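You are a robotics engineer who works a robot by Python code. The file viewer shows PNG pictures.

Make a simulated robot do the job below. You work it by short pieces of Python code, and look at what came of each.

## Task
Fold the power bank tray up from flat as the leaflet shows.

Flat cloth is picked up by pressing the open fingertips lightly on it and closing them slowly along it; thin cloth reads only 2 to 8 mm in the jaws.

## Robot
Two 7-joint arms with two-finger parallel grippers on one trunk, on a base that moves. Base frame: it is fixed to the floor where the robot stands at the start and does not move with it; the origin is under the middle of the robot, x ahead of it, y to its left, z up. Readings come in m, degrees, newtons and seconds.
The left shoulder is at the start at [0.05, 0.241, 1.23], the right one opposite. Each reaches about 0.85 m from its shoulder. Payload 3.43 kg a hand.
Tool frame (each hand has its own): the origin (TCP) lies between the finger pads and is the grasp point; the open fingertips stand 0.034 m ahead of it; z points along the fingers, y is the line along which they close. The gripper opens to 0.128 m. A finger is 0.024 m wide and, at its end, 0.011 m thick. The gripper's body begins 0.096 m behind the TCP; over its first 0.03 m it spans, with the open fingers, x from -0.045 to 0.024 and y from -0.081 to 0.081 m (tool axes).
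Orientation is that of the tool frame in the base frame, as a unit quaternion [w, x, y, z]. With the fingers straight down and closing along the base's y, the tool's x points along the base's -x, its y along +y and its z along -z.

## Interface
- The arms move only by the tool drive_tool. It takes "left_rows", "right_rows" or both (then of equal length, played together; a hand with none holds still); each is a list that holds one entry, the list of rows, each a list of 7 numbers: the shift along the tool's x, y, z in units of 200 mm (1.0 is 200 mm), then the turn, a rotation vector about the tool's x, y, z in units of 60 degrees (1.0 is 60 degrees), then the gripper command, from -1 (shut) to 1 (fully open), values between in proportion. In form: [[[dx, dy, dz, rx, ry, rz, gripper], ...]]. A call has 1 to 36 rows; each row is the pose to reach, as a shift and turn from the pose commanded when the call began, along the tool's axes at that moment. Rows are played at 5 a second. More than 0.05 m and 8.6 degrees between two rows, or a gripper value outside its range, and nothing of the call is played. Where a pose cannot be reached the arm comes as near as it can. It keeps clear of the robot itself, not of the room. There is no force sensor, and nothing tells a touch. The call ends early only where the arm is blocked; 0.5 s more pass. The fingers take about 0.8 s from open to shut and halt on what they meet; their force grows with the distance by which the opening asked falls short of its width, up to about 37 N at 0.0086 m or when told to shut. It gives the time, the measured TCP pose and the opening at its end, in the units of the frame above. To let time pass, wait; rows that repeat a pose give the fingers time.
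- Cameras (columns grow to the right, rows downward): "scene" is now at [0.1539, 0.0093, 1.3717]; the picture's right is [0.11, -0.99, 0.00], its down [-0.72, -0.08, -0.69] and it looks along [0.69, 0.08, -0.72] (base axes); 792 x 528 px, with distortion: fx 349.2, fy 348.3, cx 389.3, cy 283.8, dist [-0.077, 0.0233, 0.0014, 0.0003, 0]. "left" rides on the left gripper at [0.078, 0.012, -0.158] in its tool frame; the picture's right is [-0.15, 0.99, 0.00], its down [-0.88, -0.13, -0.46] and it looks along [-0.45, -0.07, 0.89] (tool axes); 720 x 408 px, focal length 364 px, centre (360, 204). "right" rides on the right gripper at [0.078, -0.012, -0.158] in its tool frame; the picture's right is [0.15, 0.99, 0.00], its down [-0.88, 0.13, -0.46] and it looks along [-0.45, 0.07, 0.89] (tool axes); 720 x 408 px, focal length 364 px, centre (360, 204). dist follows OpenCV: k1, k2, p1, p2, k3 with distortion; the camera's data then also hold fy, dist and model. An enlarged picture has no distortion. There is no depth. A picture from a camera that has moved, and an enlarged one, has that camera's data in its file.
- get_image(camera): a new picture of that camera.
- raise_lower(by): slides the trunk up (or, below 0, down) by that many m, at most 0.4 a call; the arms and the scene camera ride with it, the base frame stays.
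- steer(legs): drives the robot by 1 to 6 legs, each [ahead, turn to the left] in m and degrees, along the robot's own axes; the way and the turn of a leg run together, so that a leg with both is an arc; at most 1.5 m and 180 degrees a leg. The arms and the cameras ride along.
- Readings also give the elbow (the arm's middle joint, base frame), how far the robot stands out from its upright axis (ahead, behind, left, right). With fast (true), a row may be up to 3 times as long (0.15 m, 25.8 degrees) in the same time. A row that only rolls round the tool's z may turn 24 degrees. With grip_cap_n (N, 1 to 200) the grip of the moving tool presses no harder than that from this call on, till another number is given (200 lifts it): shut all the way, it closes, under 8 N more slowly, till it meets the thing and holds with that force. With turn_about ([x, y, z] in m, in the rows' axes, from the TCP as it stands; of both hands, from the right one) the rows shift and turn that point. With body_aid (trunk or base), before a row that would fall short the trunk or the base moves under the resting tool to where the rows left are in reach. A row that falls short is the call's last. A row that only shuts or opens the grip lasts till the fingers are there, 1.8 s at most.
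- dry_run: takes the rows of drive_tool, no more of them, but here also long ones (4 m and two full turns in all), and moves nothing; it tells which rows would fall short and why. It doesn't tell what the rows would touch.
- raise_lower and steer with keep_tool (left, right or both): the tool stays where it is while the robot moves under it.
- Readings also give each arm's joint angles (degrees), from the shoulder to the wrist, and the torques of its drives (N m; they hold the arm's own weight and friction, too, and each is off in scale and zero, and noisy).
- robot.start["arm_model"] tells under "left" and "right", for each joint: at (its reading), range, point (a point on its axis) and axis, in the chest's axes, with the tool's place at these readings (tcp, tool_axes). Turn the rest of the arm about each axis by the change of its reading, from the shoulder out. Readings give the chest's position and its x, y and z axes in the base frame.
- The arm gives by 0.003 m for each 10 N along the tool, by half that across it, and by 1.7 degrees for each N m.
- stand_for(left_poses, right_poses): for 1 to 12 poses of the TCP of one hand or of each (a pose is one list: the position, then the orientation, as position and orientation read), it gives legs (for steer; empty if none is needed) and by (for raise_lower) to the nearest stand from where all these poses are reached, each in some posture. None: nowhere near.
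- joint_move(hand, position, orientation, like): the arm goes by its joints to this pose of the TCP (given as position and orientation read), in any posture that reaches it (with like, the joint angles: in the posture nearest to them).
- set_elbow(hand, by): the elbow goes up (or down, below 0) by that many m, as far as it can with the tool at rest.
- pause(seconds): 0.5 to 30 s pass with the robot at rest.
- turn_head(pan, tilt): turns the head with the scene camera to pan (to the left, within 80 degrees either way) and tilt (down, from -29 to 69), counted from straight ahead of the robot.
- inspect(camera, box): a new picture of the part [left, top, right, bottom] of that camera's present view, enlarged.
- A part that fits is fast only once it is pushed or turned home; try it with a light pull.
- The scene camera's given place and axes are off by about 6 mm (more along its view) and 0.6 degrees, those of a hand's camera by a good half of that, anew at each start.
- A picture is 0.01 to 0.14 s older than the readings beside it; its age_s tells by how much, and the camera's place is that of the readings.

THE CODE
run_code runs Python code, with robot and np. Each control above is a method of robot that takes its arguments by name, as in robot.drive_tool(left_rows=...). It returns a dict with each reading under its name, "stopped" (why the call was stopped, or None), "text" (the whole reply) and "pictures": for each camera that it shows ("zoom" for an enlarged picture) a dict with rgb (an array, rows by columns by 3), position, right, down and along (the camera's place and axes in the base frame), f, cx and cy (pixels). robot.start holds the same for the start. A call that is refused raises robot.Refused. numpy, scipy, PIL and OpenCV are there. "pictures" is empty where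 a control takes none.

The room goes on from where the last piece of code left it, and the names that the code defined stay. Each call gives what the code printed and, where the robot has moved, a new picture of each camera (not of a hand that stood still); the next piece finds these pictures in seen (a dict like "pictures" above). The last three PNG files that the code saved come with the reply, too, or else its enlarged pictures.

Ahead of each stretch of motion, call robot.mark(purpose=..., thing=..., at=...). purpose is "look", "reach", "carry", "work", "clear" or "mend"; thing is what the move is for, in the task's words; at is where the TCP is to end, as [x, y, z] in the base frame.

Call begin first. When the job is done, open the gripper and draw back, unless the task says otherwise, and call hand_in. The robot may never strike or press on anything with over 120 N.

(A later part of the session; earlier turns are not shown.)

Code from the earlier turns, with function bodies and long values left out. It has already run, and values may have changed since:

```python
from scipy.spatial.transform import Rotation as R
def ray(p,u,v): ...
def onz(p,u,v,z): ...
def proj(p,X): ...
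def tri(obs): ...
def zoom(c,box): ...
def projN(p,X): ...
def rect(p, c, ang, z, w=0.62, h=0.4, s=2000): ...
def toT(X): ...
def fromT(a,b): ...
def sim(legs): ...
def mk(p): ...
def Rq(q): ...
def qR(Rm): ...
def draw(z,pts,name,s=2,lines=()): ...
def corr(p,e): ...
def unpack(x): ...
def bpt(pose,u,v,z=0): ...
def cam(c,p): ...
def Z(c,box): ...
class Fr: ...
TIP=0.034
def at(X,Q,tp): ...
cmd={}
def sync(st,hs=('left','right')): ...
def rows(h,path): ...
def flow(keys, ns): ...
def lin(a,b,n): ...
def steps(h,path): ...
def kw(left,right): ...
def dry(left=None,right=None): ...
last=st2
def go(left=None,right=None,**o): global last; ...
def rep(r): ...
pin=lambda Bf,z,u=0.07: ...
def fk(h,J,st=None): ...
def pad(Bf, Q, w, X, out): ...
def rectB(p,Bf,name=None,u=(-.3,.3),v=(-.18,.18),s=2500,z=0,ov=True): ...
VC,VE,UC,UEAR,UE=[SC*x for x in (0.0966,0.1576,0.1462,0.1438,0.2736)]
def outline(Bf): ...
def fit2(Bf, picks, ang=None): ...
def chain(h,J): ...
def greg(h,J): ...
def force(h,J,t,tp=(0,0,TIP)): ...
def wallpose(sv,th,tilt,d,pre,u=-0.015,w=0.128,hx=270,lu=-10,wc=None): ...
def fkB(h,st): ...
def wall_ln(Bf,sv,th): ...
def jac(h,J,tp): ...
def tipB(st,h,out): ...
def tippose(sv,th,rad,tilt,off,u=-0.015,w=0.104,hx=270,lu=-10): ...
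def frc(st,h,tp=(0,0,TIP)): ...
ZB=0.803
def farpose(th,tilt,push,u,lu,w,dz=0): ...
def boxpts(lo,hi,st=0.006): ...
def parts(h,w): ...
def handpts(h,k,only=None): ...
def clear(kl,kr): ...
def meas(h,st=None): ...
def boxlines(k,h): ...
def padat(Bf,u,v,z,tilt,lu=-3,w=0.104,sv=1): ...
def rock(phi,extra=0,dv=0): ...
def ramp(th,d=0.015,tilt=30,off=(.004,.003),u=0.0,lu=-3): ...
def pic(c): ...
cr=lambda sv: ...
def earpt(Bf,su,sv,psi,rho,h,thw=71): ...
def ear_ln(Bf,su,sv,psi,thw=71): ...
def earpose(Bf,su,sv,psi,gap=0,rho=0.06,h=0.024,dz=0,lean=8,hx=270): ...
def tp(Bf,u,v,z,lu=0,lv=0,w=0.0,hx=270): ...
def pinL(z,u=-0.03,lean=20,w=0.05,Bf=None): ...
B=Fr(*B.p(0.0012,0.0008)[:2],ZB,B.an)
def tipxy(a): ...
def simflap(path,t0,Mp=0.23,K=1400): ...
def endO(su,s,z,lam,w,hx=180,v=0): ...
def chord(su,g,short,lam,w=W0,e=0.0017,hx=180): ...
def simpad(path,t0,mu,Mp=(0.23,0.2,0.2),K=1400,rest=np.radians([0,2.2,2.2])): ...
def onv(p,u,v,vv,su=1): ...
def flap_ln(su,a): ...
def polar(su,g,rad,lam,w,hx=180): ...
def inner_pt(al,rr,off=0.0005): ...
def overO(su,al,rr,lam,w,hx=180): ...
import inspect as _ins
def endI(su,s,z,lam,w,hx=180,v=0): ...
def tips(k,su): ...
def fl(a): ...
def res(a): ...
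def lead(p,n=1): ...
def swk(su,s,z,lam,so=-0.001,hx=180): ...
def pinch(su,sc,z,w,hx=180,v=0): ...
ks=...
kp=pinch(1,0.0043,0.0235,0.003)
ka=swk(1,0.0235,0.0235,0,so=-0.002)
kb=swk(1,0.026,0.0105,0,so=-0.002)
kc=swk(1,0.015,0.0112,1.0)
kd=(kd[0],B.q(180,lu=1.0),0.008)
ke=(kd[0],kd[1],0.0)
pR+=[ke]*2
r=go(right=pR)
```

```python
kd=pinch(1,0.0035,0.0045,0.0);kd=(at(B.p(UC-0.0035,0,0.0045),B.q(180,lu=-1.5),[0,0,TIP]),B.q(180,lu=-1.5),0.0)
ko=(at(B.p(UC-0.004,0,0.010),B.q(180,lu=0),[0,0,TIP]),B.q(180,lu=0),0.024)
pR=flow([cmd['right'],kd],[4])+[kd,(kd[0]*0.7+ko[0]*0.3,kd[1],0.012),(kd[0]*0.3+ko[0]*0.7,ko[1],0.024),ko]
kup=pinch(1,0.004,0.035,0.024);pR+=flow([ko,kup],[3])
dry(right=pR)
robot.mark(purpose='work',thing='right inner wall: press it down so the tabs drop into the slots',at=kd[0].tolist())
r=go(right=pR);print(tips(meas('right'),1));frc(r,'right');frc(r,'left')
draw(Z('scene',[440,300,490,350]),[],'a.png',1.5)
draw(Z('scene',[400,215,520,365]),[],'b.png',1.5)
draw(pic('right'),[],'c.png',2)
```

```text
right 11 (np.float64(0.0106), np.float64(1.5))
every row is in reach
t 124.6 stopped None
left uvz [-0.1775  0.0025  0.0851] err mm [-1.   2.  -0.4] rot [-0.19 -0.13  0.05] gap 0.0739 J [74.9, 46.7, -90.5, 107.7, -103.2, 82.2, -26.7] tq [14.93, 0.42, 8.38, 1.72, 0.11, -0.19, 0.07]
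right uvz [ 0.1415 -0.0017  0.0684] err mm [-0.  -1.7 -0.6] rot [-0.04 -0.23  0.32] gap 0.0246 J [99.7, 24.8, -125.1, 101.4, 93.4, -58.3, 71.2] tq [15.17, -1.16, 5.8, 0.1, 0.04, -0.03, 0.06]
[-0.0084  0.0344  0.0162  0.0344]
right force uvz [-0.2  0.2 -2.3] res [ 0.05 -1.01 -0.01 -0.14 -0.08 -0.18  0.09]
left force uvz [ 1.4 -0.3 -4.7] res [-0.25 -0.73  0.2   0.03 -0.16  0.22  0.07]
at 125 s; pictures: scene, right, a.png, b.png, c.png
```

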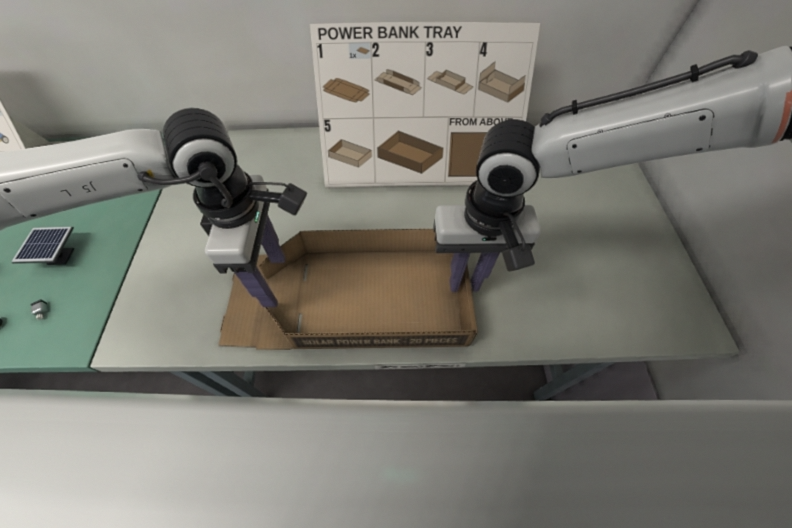

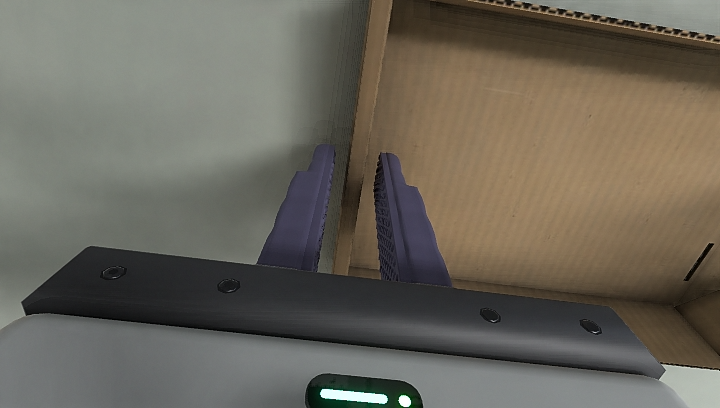

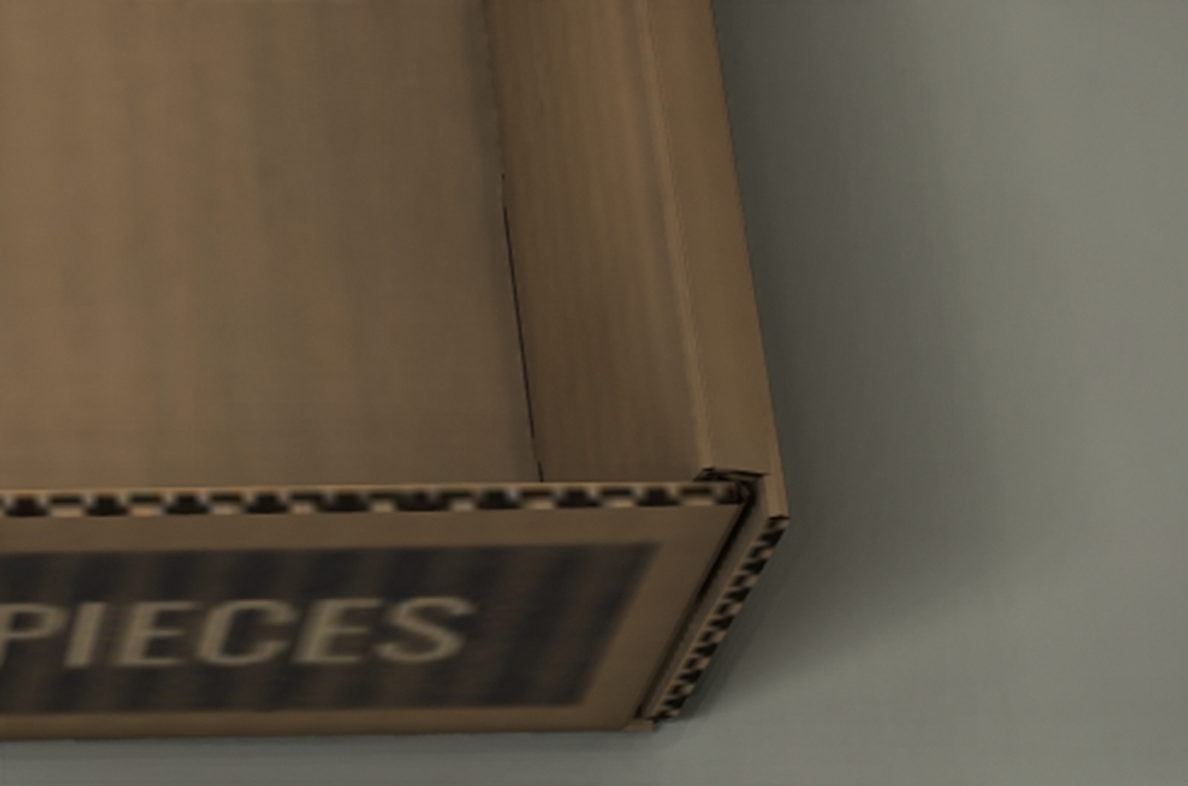

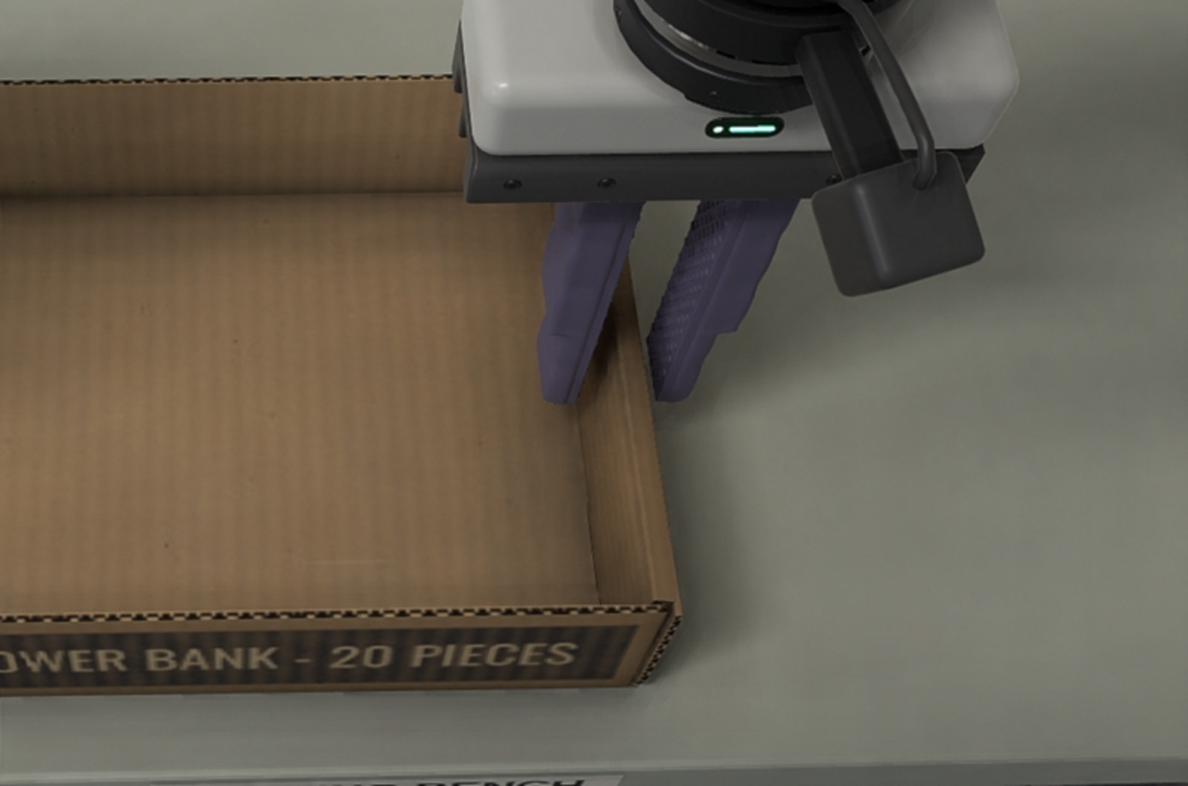

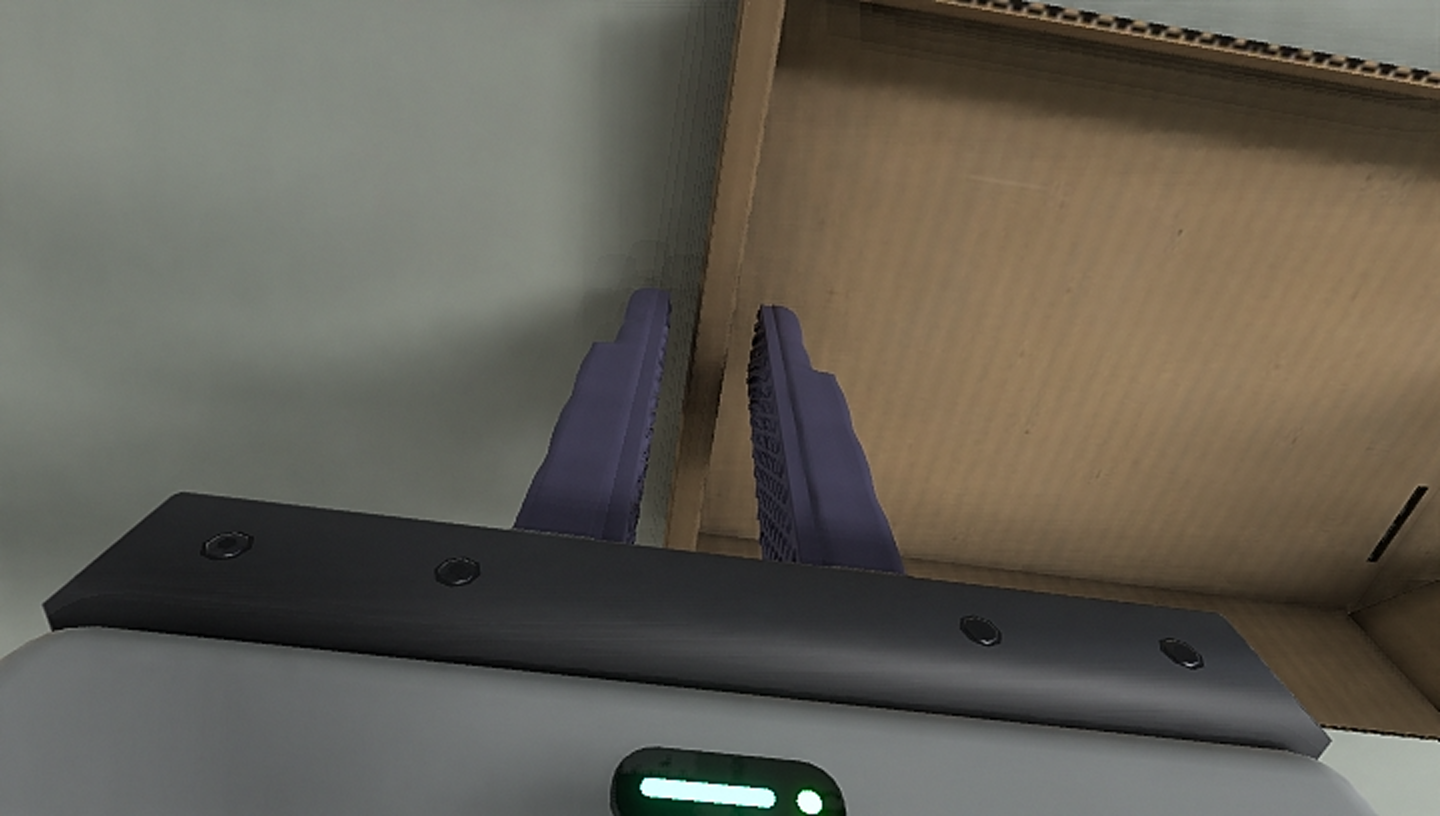

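```python
def show(L,su):
    for k in L:
        if isinstance(k[0],np.ndarray):
            zq=k[1].apply([0,0,1]);lam=np.degrees(np.arctan2(-su*(zq@B.eu),-zq[2]));t=tips(k,su)
            print(t.tolist(),'lam',round(lam,1),'w',round(k[2],3),'g',round(np.degrees(np.arctan2(t[1]+.0015,-t[0])),1),'rad',round(np.hypot(t[0],t[1]+.0015),4))
        else: print(k)
for n in ('LIFT','P1','RAISE'):
    print(n);show(globals()[n],1)
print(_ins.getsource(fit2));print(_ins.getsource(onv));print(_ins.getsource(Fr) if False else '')
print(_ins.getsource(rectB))
print(robot.start['arm_model']['left'] if False else [ (j['range']) for j in robot.start['arm_model']['left']['joints']] if 'joints' in robot.start['arm_model']['left'] else robot.start['arm_model']['left'])
```

```text
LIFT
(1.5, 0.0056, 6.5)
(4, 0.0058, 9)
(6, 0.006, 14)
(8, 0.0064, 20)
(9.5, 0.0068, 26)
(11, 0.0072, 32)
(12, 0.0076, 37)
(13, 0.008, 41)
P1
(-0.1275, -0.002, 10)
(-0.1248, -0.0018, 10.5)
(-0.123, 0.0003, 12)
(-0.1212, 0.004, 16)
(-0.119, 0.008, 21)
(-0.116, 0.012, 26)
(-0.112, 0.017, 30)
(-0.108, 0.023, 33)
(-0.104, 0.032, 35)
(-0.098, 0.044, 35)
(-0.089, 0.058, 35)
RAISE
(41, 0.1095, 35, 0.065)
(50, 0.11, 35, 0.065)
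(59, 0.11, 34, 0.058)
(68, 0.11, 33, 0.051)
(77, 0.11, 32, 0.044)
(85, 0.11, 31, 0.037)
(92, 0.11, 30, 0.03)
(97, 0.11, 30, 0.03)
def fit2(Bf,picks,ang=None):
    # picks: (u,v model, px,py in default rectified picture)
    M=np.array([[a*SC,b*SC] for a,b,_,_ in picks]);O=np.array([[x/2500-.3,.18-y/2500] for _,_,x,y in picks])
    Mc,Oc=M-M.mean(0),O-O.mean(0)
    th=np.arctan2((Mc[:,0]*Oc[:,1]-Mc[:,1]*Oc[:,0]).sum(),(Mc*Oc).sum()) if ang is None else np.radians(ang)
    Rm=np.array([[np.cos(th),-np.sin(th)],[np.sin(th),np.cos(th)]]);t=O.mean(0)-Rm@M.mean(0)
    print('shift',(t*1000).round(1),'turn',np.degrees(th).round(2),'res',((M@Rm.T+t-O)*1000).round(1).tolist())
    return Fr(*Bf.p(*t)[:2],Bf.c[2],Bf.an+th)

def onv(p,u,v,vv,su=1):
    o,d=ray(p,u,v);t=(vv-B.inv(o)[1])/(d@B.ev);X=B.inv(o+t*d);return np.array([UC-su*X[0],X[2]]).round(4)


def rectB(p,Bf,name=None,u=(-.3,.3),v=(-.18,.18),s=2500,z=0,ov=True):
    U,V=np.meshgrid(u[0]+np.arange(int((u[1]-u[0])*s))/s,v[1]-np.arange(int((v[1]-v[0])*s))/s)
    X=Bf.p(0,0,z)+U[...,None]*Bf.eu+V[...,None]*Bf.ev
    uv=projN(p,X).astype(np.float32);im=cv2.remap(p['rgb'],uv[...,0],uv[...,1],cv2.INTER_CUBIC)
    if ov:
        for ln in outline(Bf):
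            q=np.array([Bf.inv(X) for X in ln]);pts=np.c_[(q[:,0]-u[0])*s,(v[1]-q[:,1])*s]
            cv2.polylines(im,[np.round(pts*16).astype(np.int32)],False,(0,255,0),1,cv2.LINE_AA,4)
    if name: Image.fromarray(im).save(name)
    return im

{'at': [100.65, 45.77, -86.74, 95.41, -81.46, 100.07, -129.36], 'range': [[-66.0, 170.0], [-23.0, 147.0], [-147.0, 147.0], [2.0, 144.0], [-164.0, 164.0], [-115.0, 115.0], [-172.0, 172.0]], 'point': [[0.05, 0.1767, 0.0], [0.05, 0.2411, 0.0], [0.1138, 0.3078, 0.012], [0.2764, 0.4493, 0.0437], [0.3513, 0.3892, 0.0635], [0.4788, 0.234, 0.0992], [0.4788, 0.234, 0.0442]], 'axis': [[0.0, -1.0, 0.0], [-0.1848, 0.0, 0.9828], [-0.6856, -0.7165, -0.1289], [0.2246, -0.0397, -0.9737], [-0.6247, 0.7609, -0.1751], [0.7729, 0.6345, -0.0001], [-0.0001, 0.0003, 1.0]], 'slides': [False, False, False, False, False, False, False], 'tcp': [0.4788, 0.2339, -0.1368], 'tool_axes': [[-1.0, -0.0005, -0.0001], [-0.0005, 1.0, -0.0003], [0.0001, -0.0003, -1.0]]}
at 125 s; pictures: none, as the robot has not moved
```

```python
import linecache
c=cmd['right']
kr=[c,tp(B,UC-0.004,0,0.072,w=0.03,hx=184),tp(B,UC-0.0045,0,0.076,w=0.07,hx=228),tp(B,UC-0.005,0,0.068,w=0.092,hx=268),tp(B,UC-0.005,0,0.0535,w=0.092,hx=270)]
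pR=flow(kr,[4,6,6,4])
c=cmd['left']
def tpl(u,z,lam,w,hx): return tp(B,u,0,z,lu=-lam,w=w,hx=hx)
eL=endO(-1,-0.138,0.0065,38,0.06)
kl=[c,tpl(-0.182,0.074,1,0.072,266),tpl(-0.225,0.078,14,0.066,232),tpl(-0.255,0.055,29,0.06,196),eL]
pL=flow(kl,[3,6,6,5])
print([np.round(B.inv(k[0]+k[1].apply([0,0,TIP])),3).tolist() for k in pL])
print(tips(eL,-1))
dry(pL,pR)
```

```text
[[-0.178, 0.0, 0.058], [-0.18, 0.0, 0.067], [-0.182, -0.0, 0.074], [-0.187, 0.0, 0.075], [-0.194, 0.0, 0.076], [-0.202, 0.0, 0.076], [-0.21, 0.0, 0.077], [-0.218, 0.0, 0.077], [-0.225, 0.0, 0.078], [-0.231, 0.0, 0.076], [-0.236, 0.0, 0.073], [-0.242, 0.0, 0.069], [-0.247, 0.0, 0.064], [-0.251, 0.0, 0.059], [-0.255, -0.0, 0.055], [-0.256, 0.0, 0.049], [-0.258, 0.0, 0.042], [-0.259, 0.0, 0.035], [-0.259, 0.0, 0.029], [-0.26, -0.0, 0.025]]
[-0.138   0.0065 -0.0907  0.0434]
left 20 (np.float64(0.0096), np.float64(6.9))
right 20 (np.float64(0.0113), np.float64(8.4))
every row is in reach
at 125 s; pictures: scene
```

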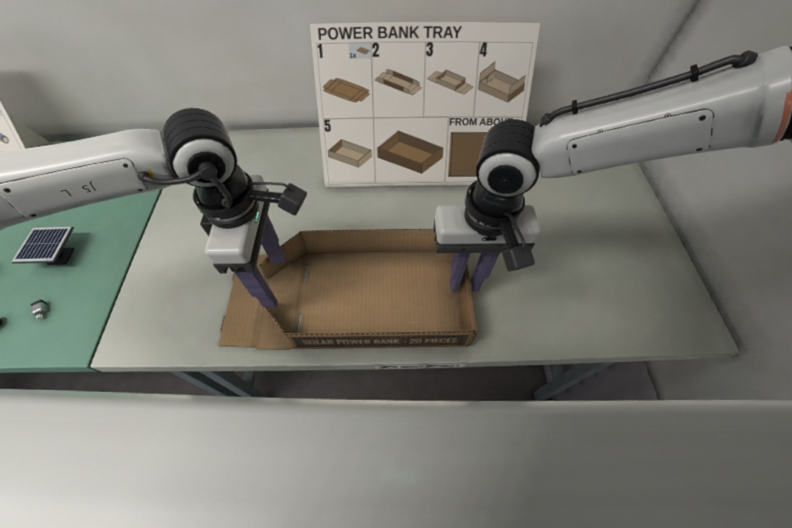

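```python
robot.mark(purpose='work',thing='right end: press its top down over both tabs; left hand to the left flap',at=pR[-1][0].tolist())
r=go(pL,pR);frc(r,'right');print(tips(meas('left'),-1))
zs=Z('scene',[200,200,570,410]);rectB(zs,B,'a.png')
draw(Z('scene',[440,300,490,350]),[],'b.png',1.5)
draw(pic('left'),[],'c.png',2,lines=flap_ln(-1,(0,0,0)))
```

```text
t 130.0 stopped None
left uvz [-0.2795  0.0004  0.0513] err mm [ 1.3  0.4 -0.5] rot [0.16 0.11 0.13] gap 0.0606 J [24.5, 62.4, -37.2, 89.2, -77.0, 72.0, -172.1] tq [12.71, 6.16, 8.88, 3.03, 0.42, -0.16, 0.07]
right uvz [0.1394 0.001  0.0962] err mm [-1.2  1.   8.7] rot [ 0.03  0.16 -0.11] gap 0.0933 J [100.3, 26.8, -120.7, 102.5, 94.1, -62.7, -19.2] tq [6.82, -2.16, 1.94, -0.4, -0.16, 0.94, -0.16]
right force uvz [ -3.7   2.5 -24.7] res [-0.53 -0.62  0.5  -0.65  0.06 -0.27 -0.13]
[-0.137   0.0059 -0.0892  0.0431]
at 130 s; pictures: scene, right, left, a.png, b.png, c.png
```

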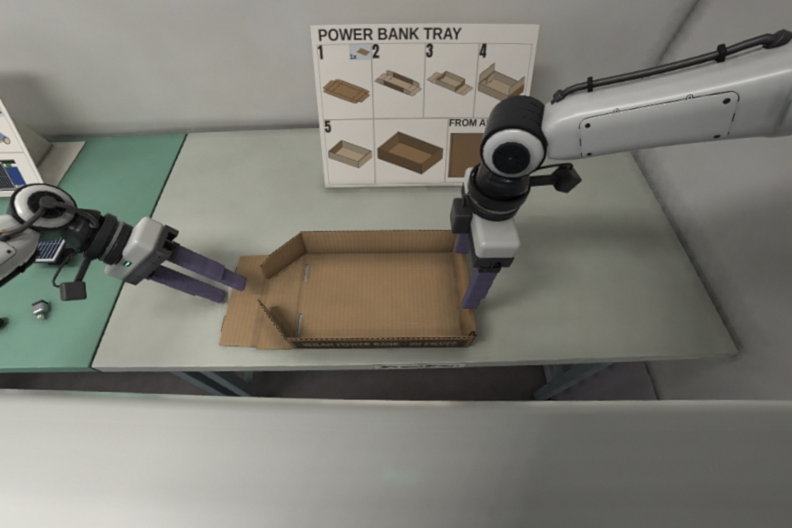

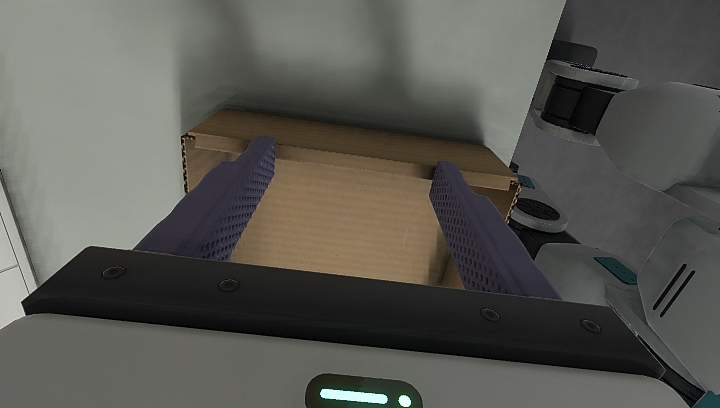

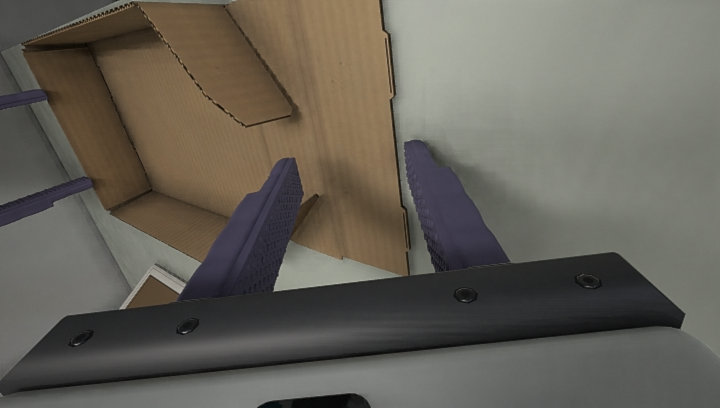

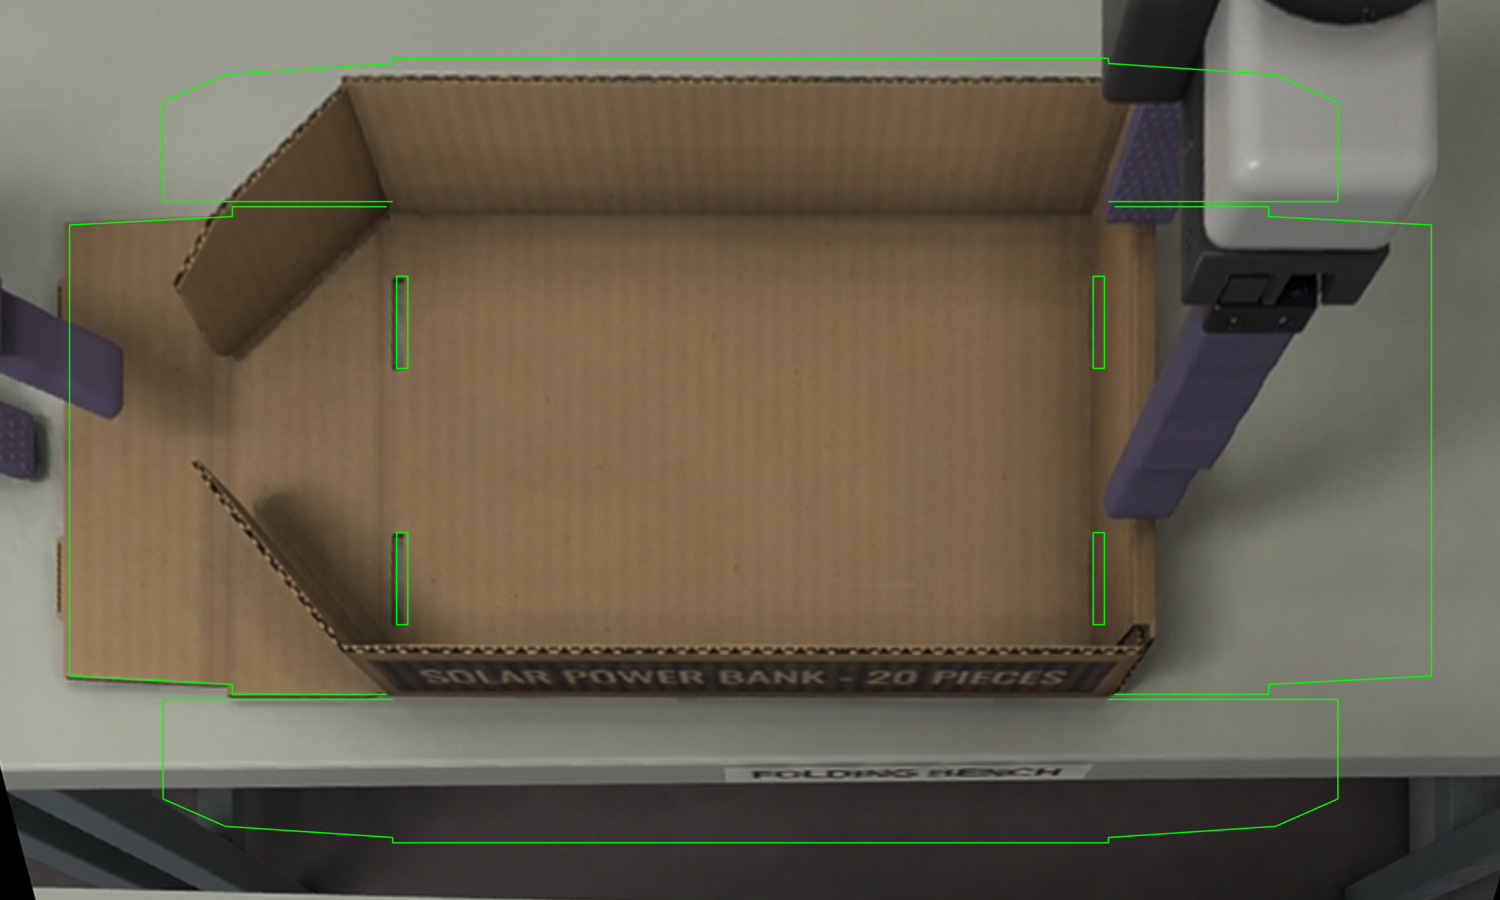

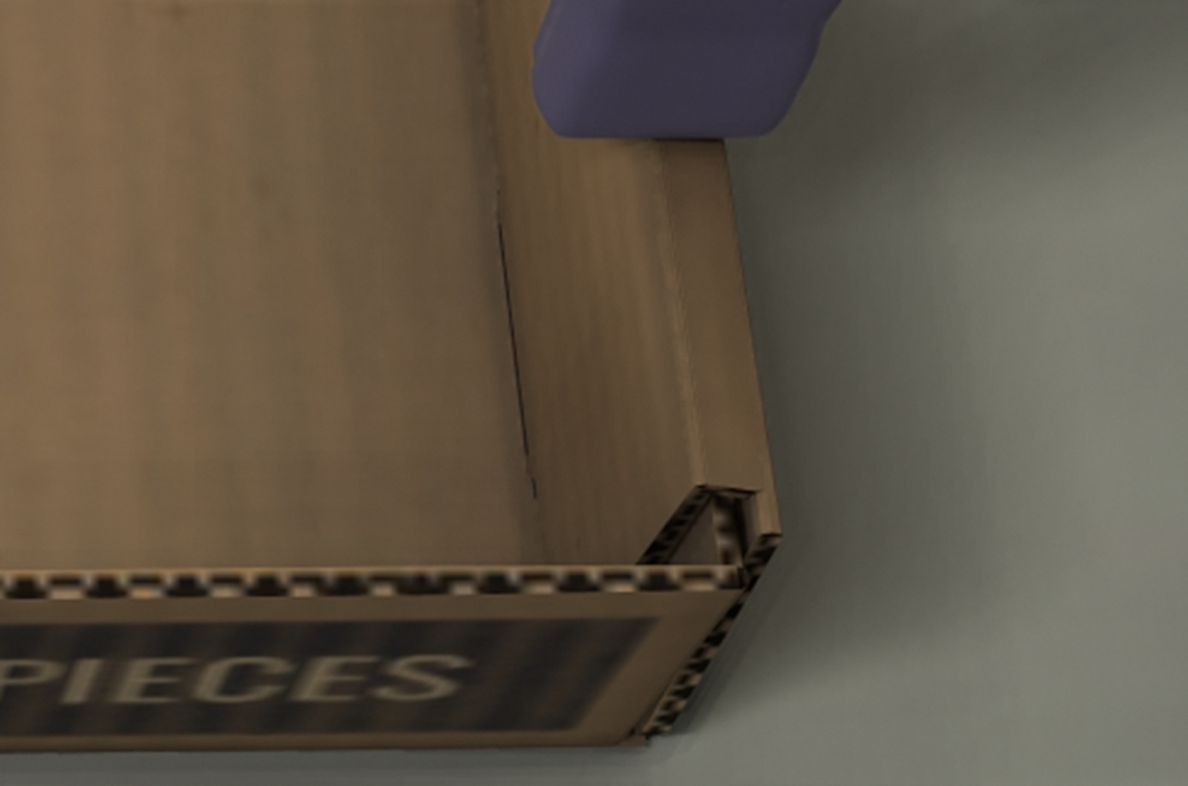

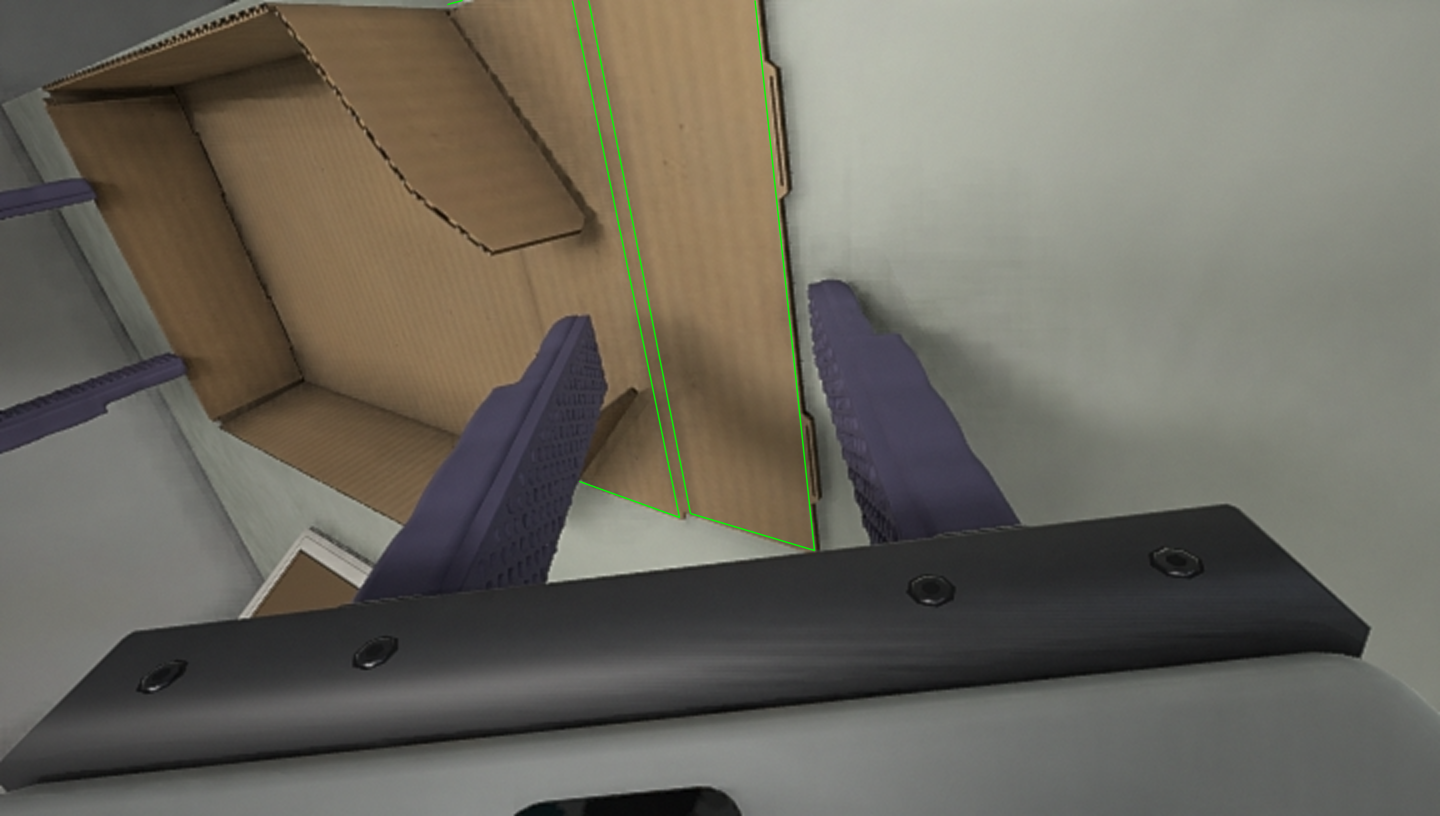

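```python
print(last['left_elbow'])
kT0=cmd['right']
kT=tp(B,UC+0.001,0,0.0555,lu=5,w=0.092)
B=Fr(*B.p(-0.0014,-0.0002)[:2],ZB,B.an)
pR=flow([kT0,kT],[5])
dry(right=pR)
robot.mark(purpose='work',thing='tray: rock it to lift the left flap for the finger',at=kT[0].tolist())
r=go(right=pR);frc(r,'right')
zs=Z('scene',[200,200,570,410]);draw(zs,[],'a.png',2,lines=flap_ln(-1,(0,0,0)))
def tilt_ln(lns,deg):
    P0=B.p(UC+0.0015,0,-0.003);Rr=R.from_rotvec(np.radians(deg)*B.ev)
    return [[P0+Rr.apply(x-P0) for x in ln] for ln in lns]
draw(pic('left'),[],'c.png',2,lines=[tilt_ln(flap_ln(-1,(0,0,0)),d)[1] for d in (0,2,4)])
```

```text
[0.1135, 0.7301, 1.097]
right 5 (np.float64(0.0024), np.float64(1.3))
every row is in reach
t 131.4 stopped None
left uvz [-0.2792 -0.0003  0.05  ] err mm [ 0.3 -0.5 -1.8] rot [0.14 0.   0.12] gap 0.0606 J [24.6, 62.4, -37.2, 89.2, -77.0, 72.1, -172.1] tq [12.35, 6.49, 9.21, 2.63, 0.4, -0.13, -0.06]
right uvz [0.1481 0.0003 0.096 ] err mm [-2.8  0.1  6.6] rot [ 0.2   0.64 -0.09] gap 0.0928 J [99.4, 32.5, -119.9, 104.4, 94.3, -58.9, -23.2] tq [8.52, 0.11, 1.22, -0.1, -0.43, -0.73, -0.12]
right force uvz [  1.8   0.9 -18. ] res [-0.42  0.13  0.41 -0.08 -0.04 -0.09 -0.09]
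at 131 s; pictures: scene, right, a.png, c.png
```

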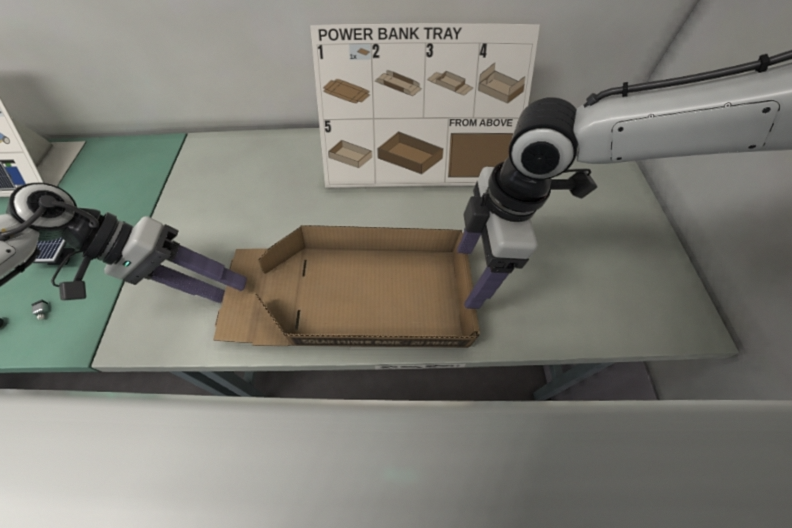

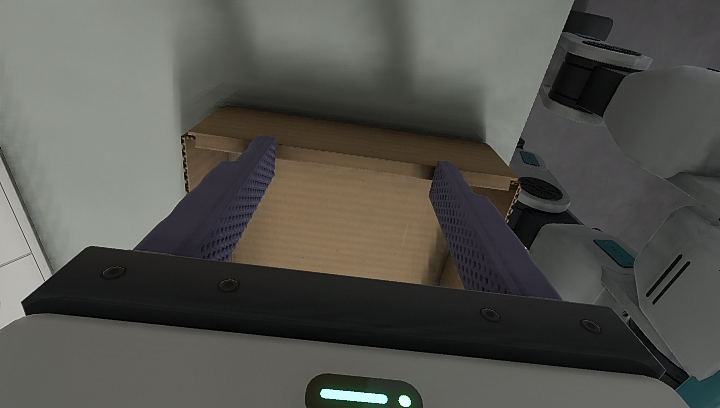

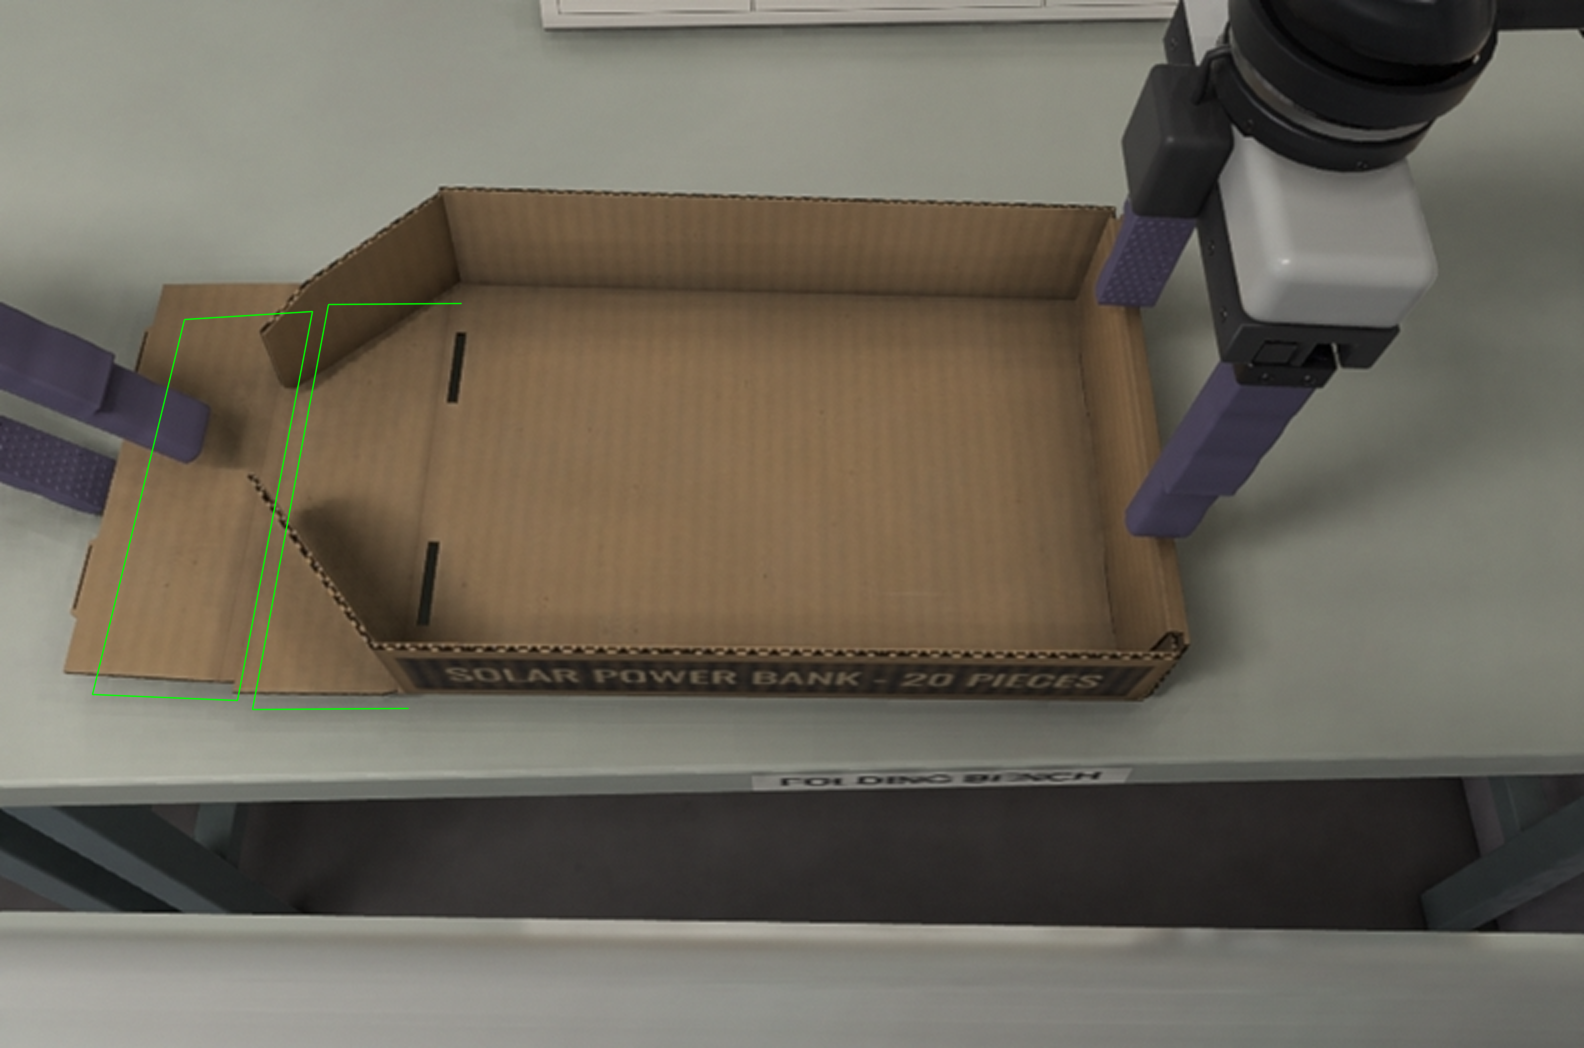

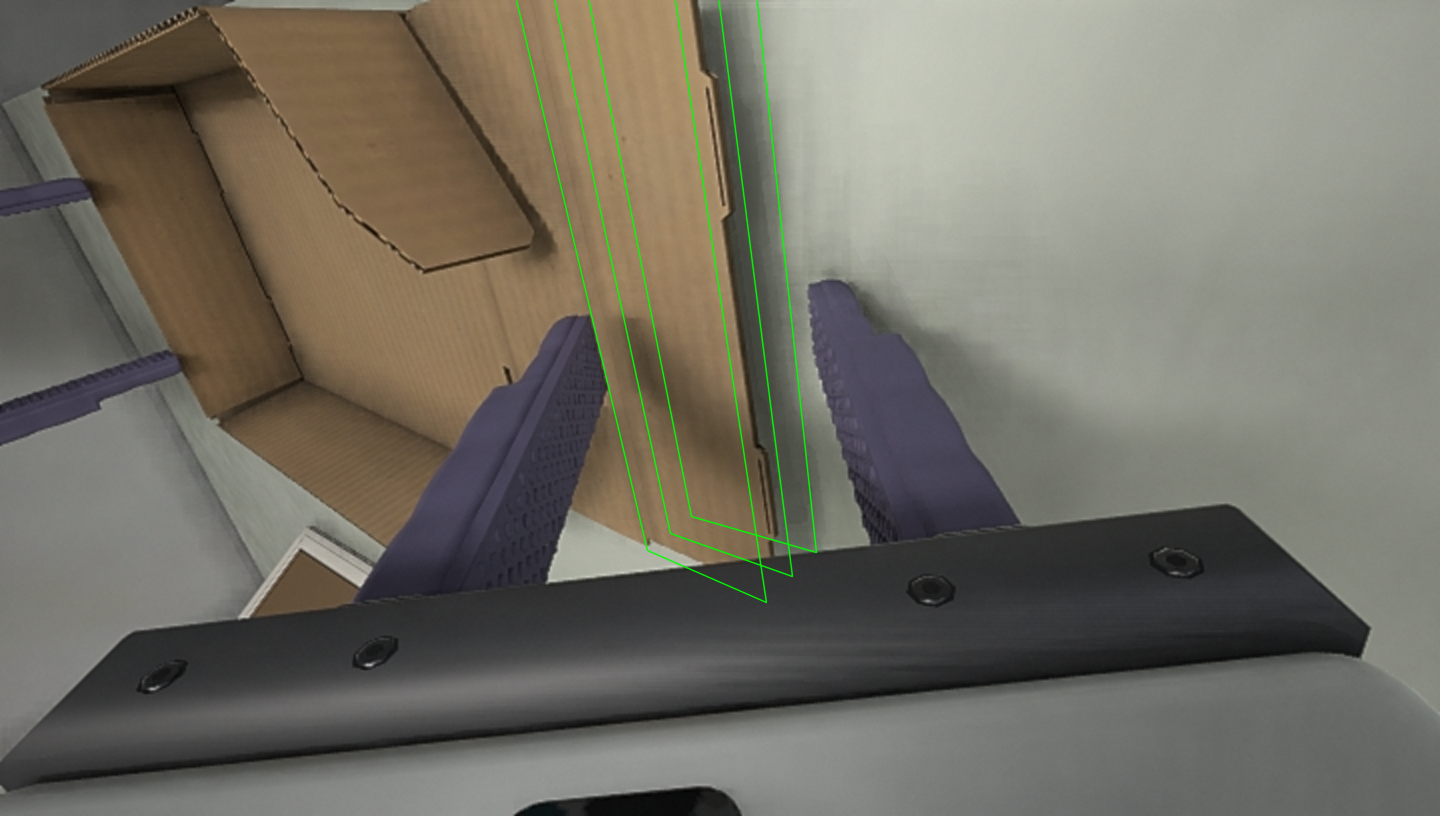

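```python
l1=endO(-1,-0.1135,0.0065,38,0.05);l2=endO(-1,-0.108,0.0065,38,0.04);l3=endO(-1,-0.107,0.0065,38,0.010)
pL=lead(flow([cmd['left'],l1,l2,l3],[4,4,5]))
kT1=tp(B,UC-0.0036,0.0002,0.0565,w=0.092)
pR=[cmd['right']]*3+flow([cmd['right'],kT1],[5]);pR+=[kT1]*(len(pL)-len(pR))
dry(pL,pR)
robot.mark(purpose='reach',thing='left end flap: finger under its edge',at=l3[0].tolist())
r=go(pL,pR);frc(r,'right');frc(r,'left');print(tips(meas('left'),-1))
L_=flap_ln(-1,(0,13,14))+[wall_ln(B,-1,84)[3:7],wall_ln(B,1,84)[3:7],ear_ln(B,-1,-1,54,84),ear_ln(B,-1,1,50,84)]
zs=Z('scene',[200,200,400,370]);draw(zs,[],'a.png',2,lines=L_)
draw(pic('left'),[],'c.png',2,lines=L_)
```

```text
left 13 (np.float64(0.0059), np.float64(0.0))
right 13 (np.float64(0.0023), np.float64(1.3))
every row is in reach
t 134.3 stopped None
left uvz [-0.2641  0.0024  0.0356] err mm [ 5.4  2.4 -0.8] rot [ 0.35 -1.65 -0.18] gap 0.0132 J [23.0, 59.0, -35.9, 87.5, -78.5, 71.8, -173.1] tq [10.71, 10.5, 8.71, 0.58, -1.07, 0.16, -0.06]
right uvz [ 0.1389 -0.0008  0.0969] err mm [-3.  -1.   6.4] rot [0.11 0.64 0.05] gap 0.0919 J [100.0, 27.2, -120.2, 102.8, 93.8, -62.7, -19.3] tq [10.19, 0.39, 1.89, 0.15, -0.22, -0.58, 0.0]
right force uvz [  2.3   0.4 -14.6] res [-0.21  0.09  0.21  0.02 -0.04 -0.05  0.03]
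left force uvz [-1.5  2.  -7.1] res [ 0.3  -1.87  1.25 -0.9  -0.35  0.61 -0.1 ]
[-0.1019  0.0052 -0.0918  0.0136]
at 134 s; pictures: scene, right, left, a.png, c.png
```

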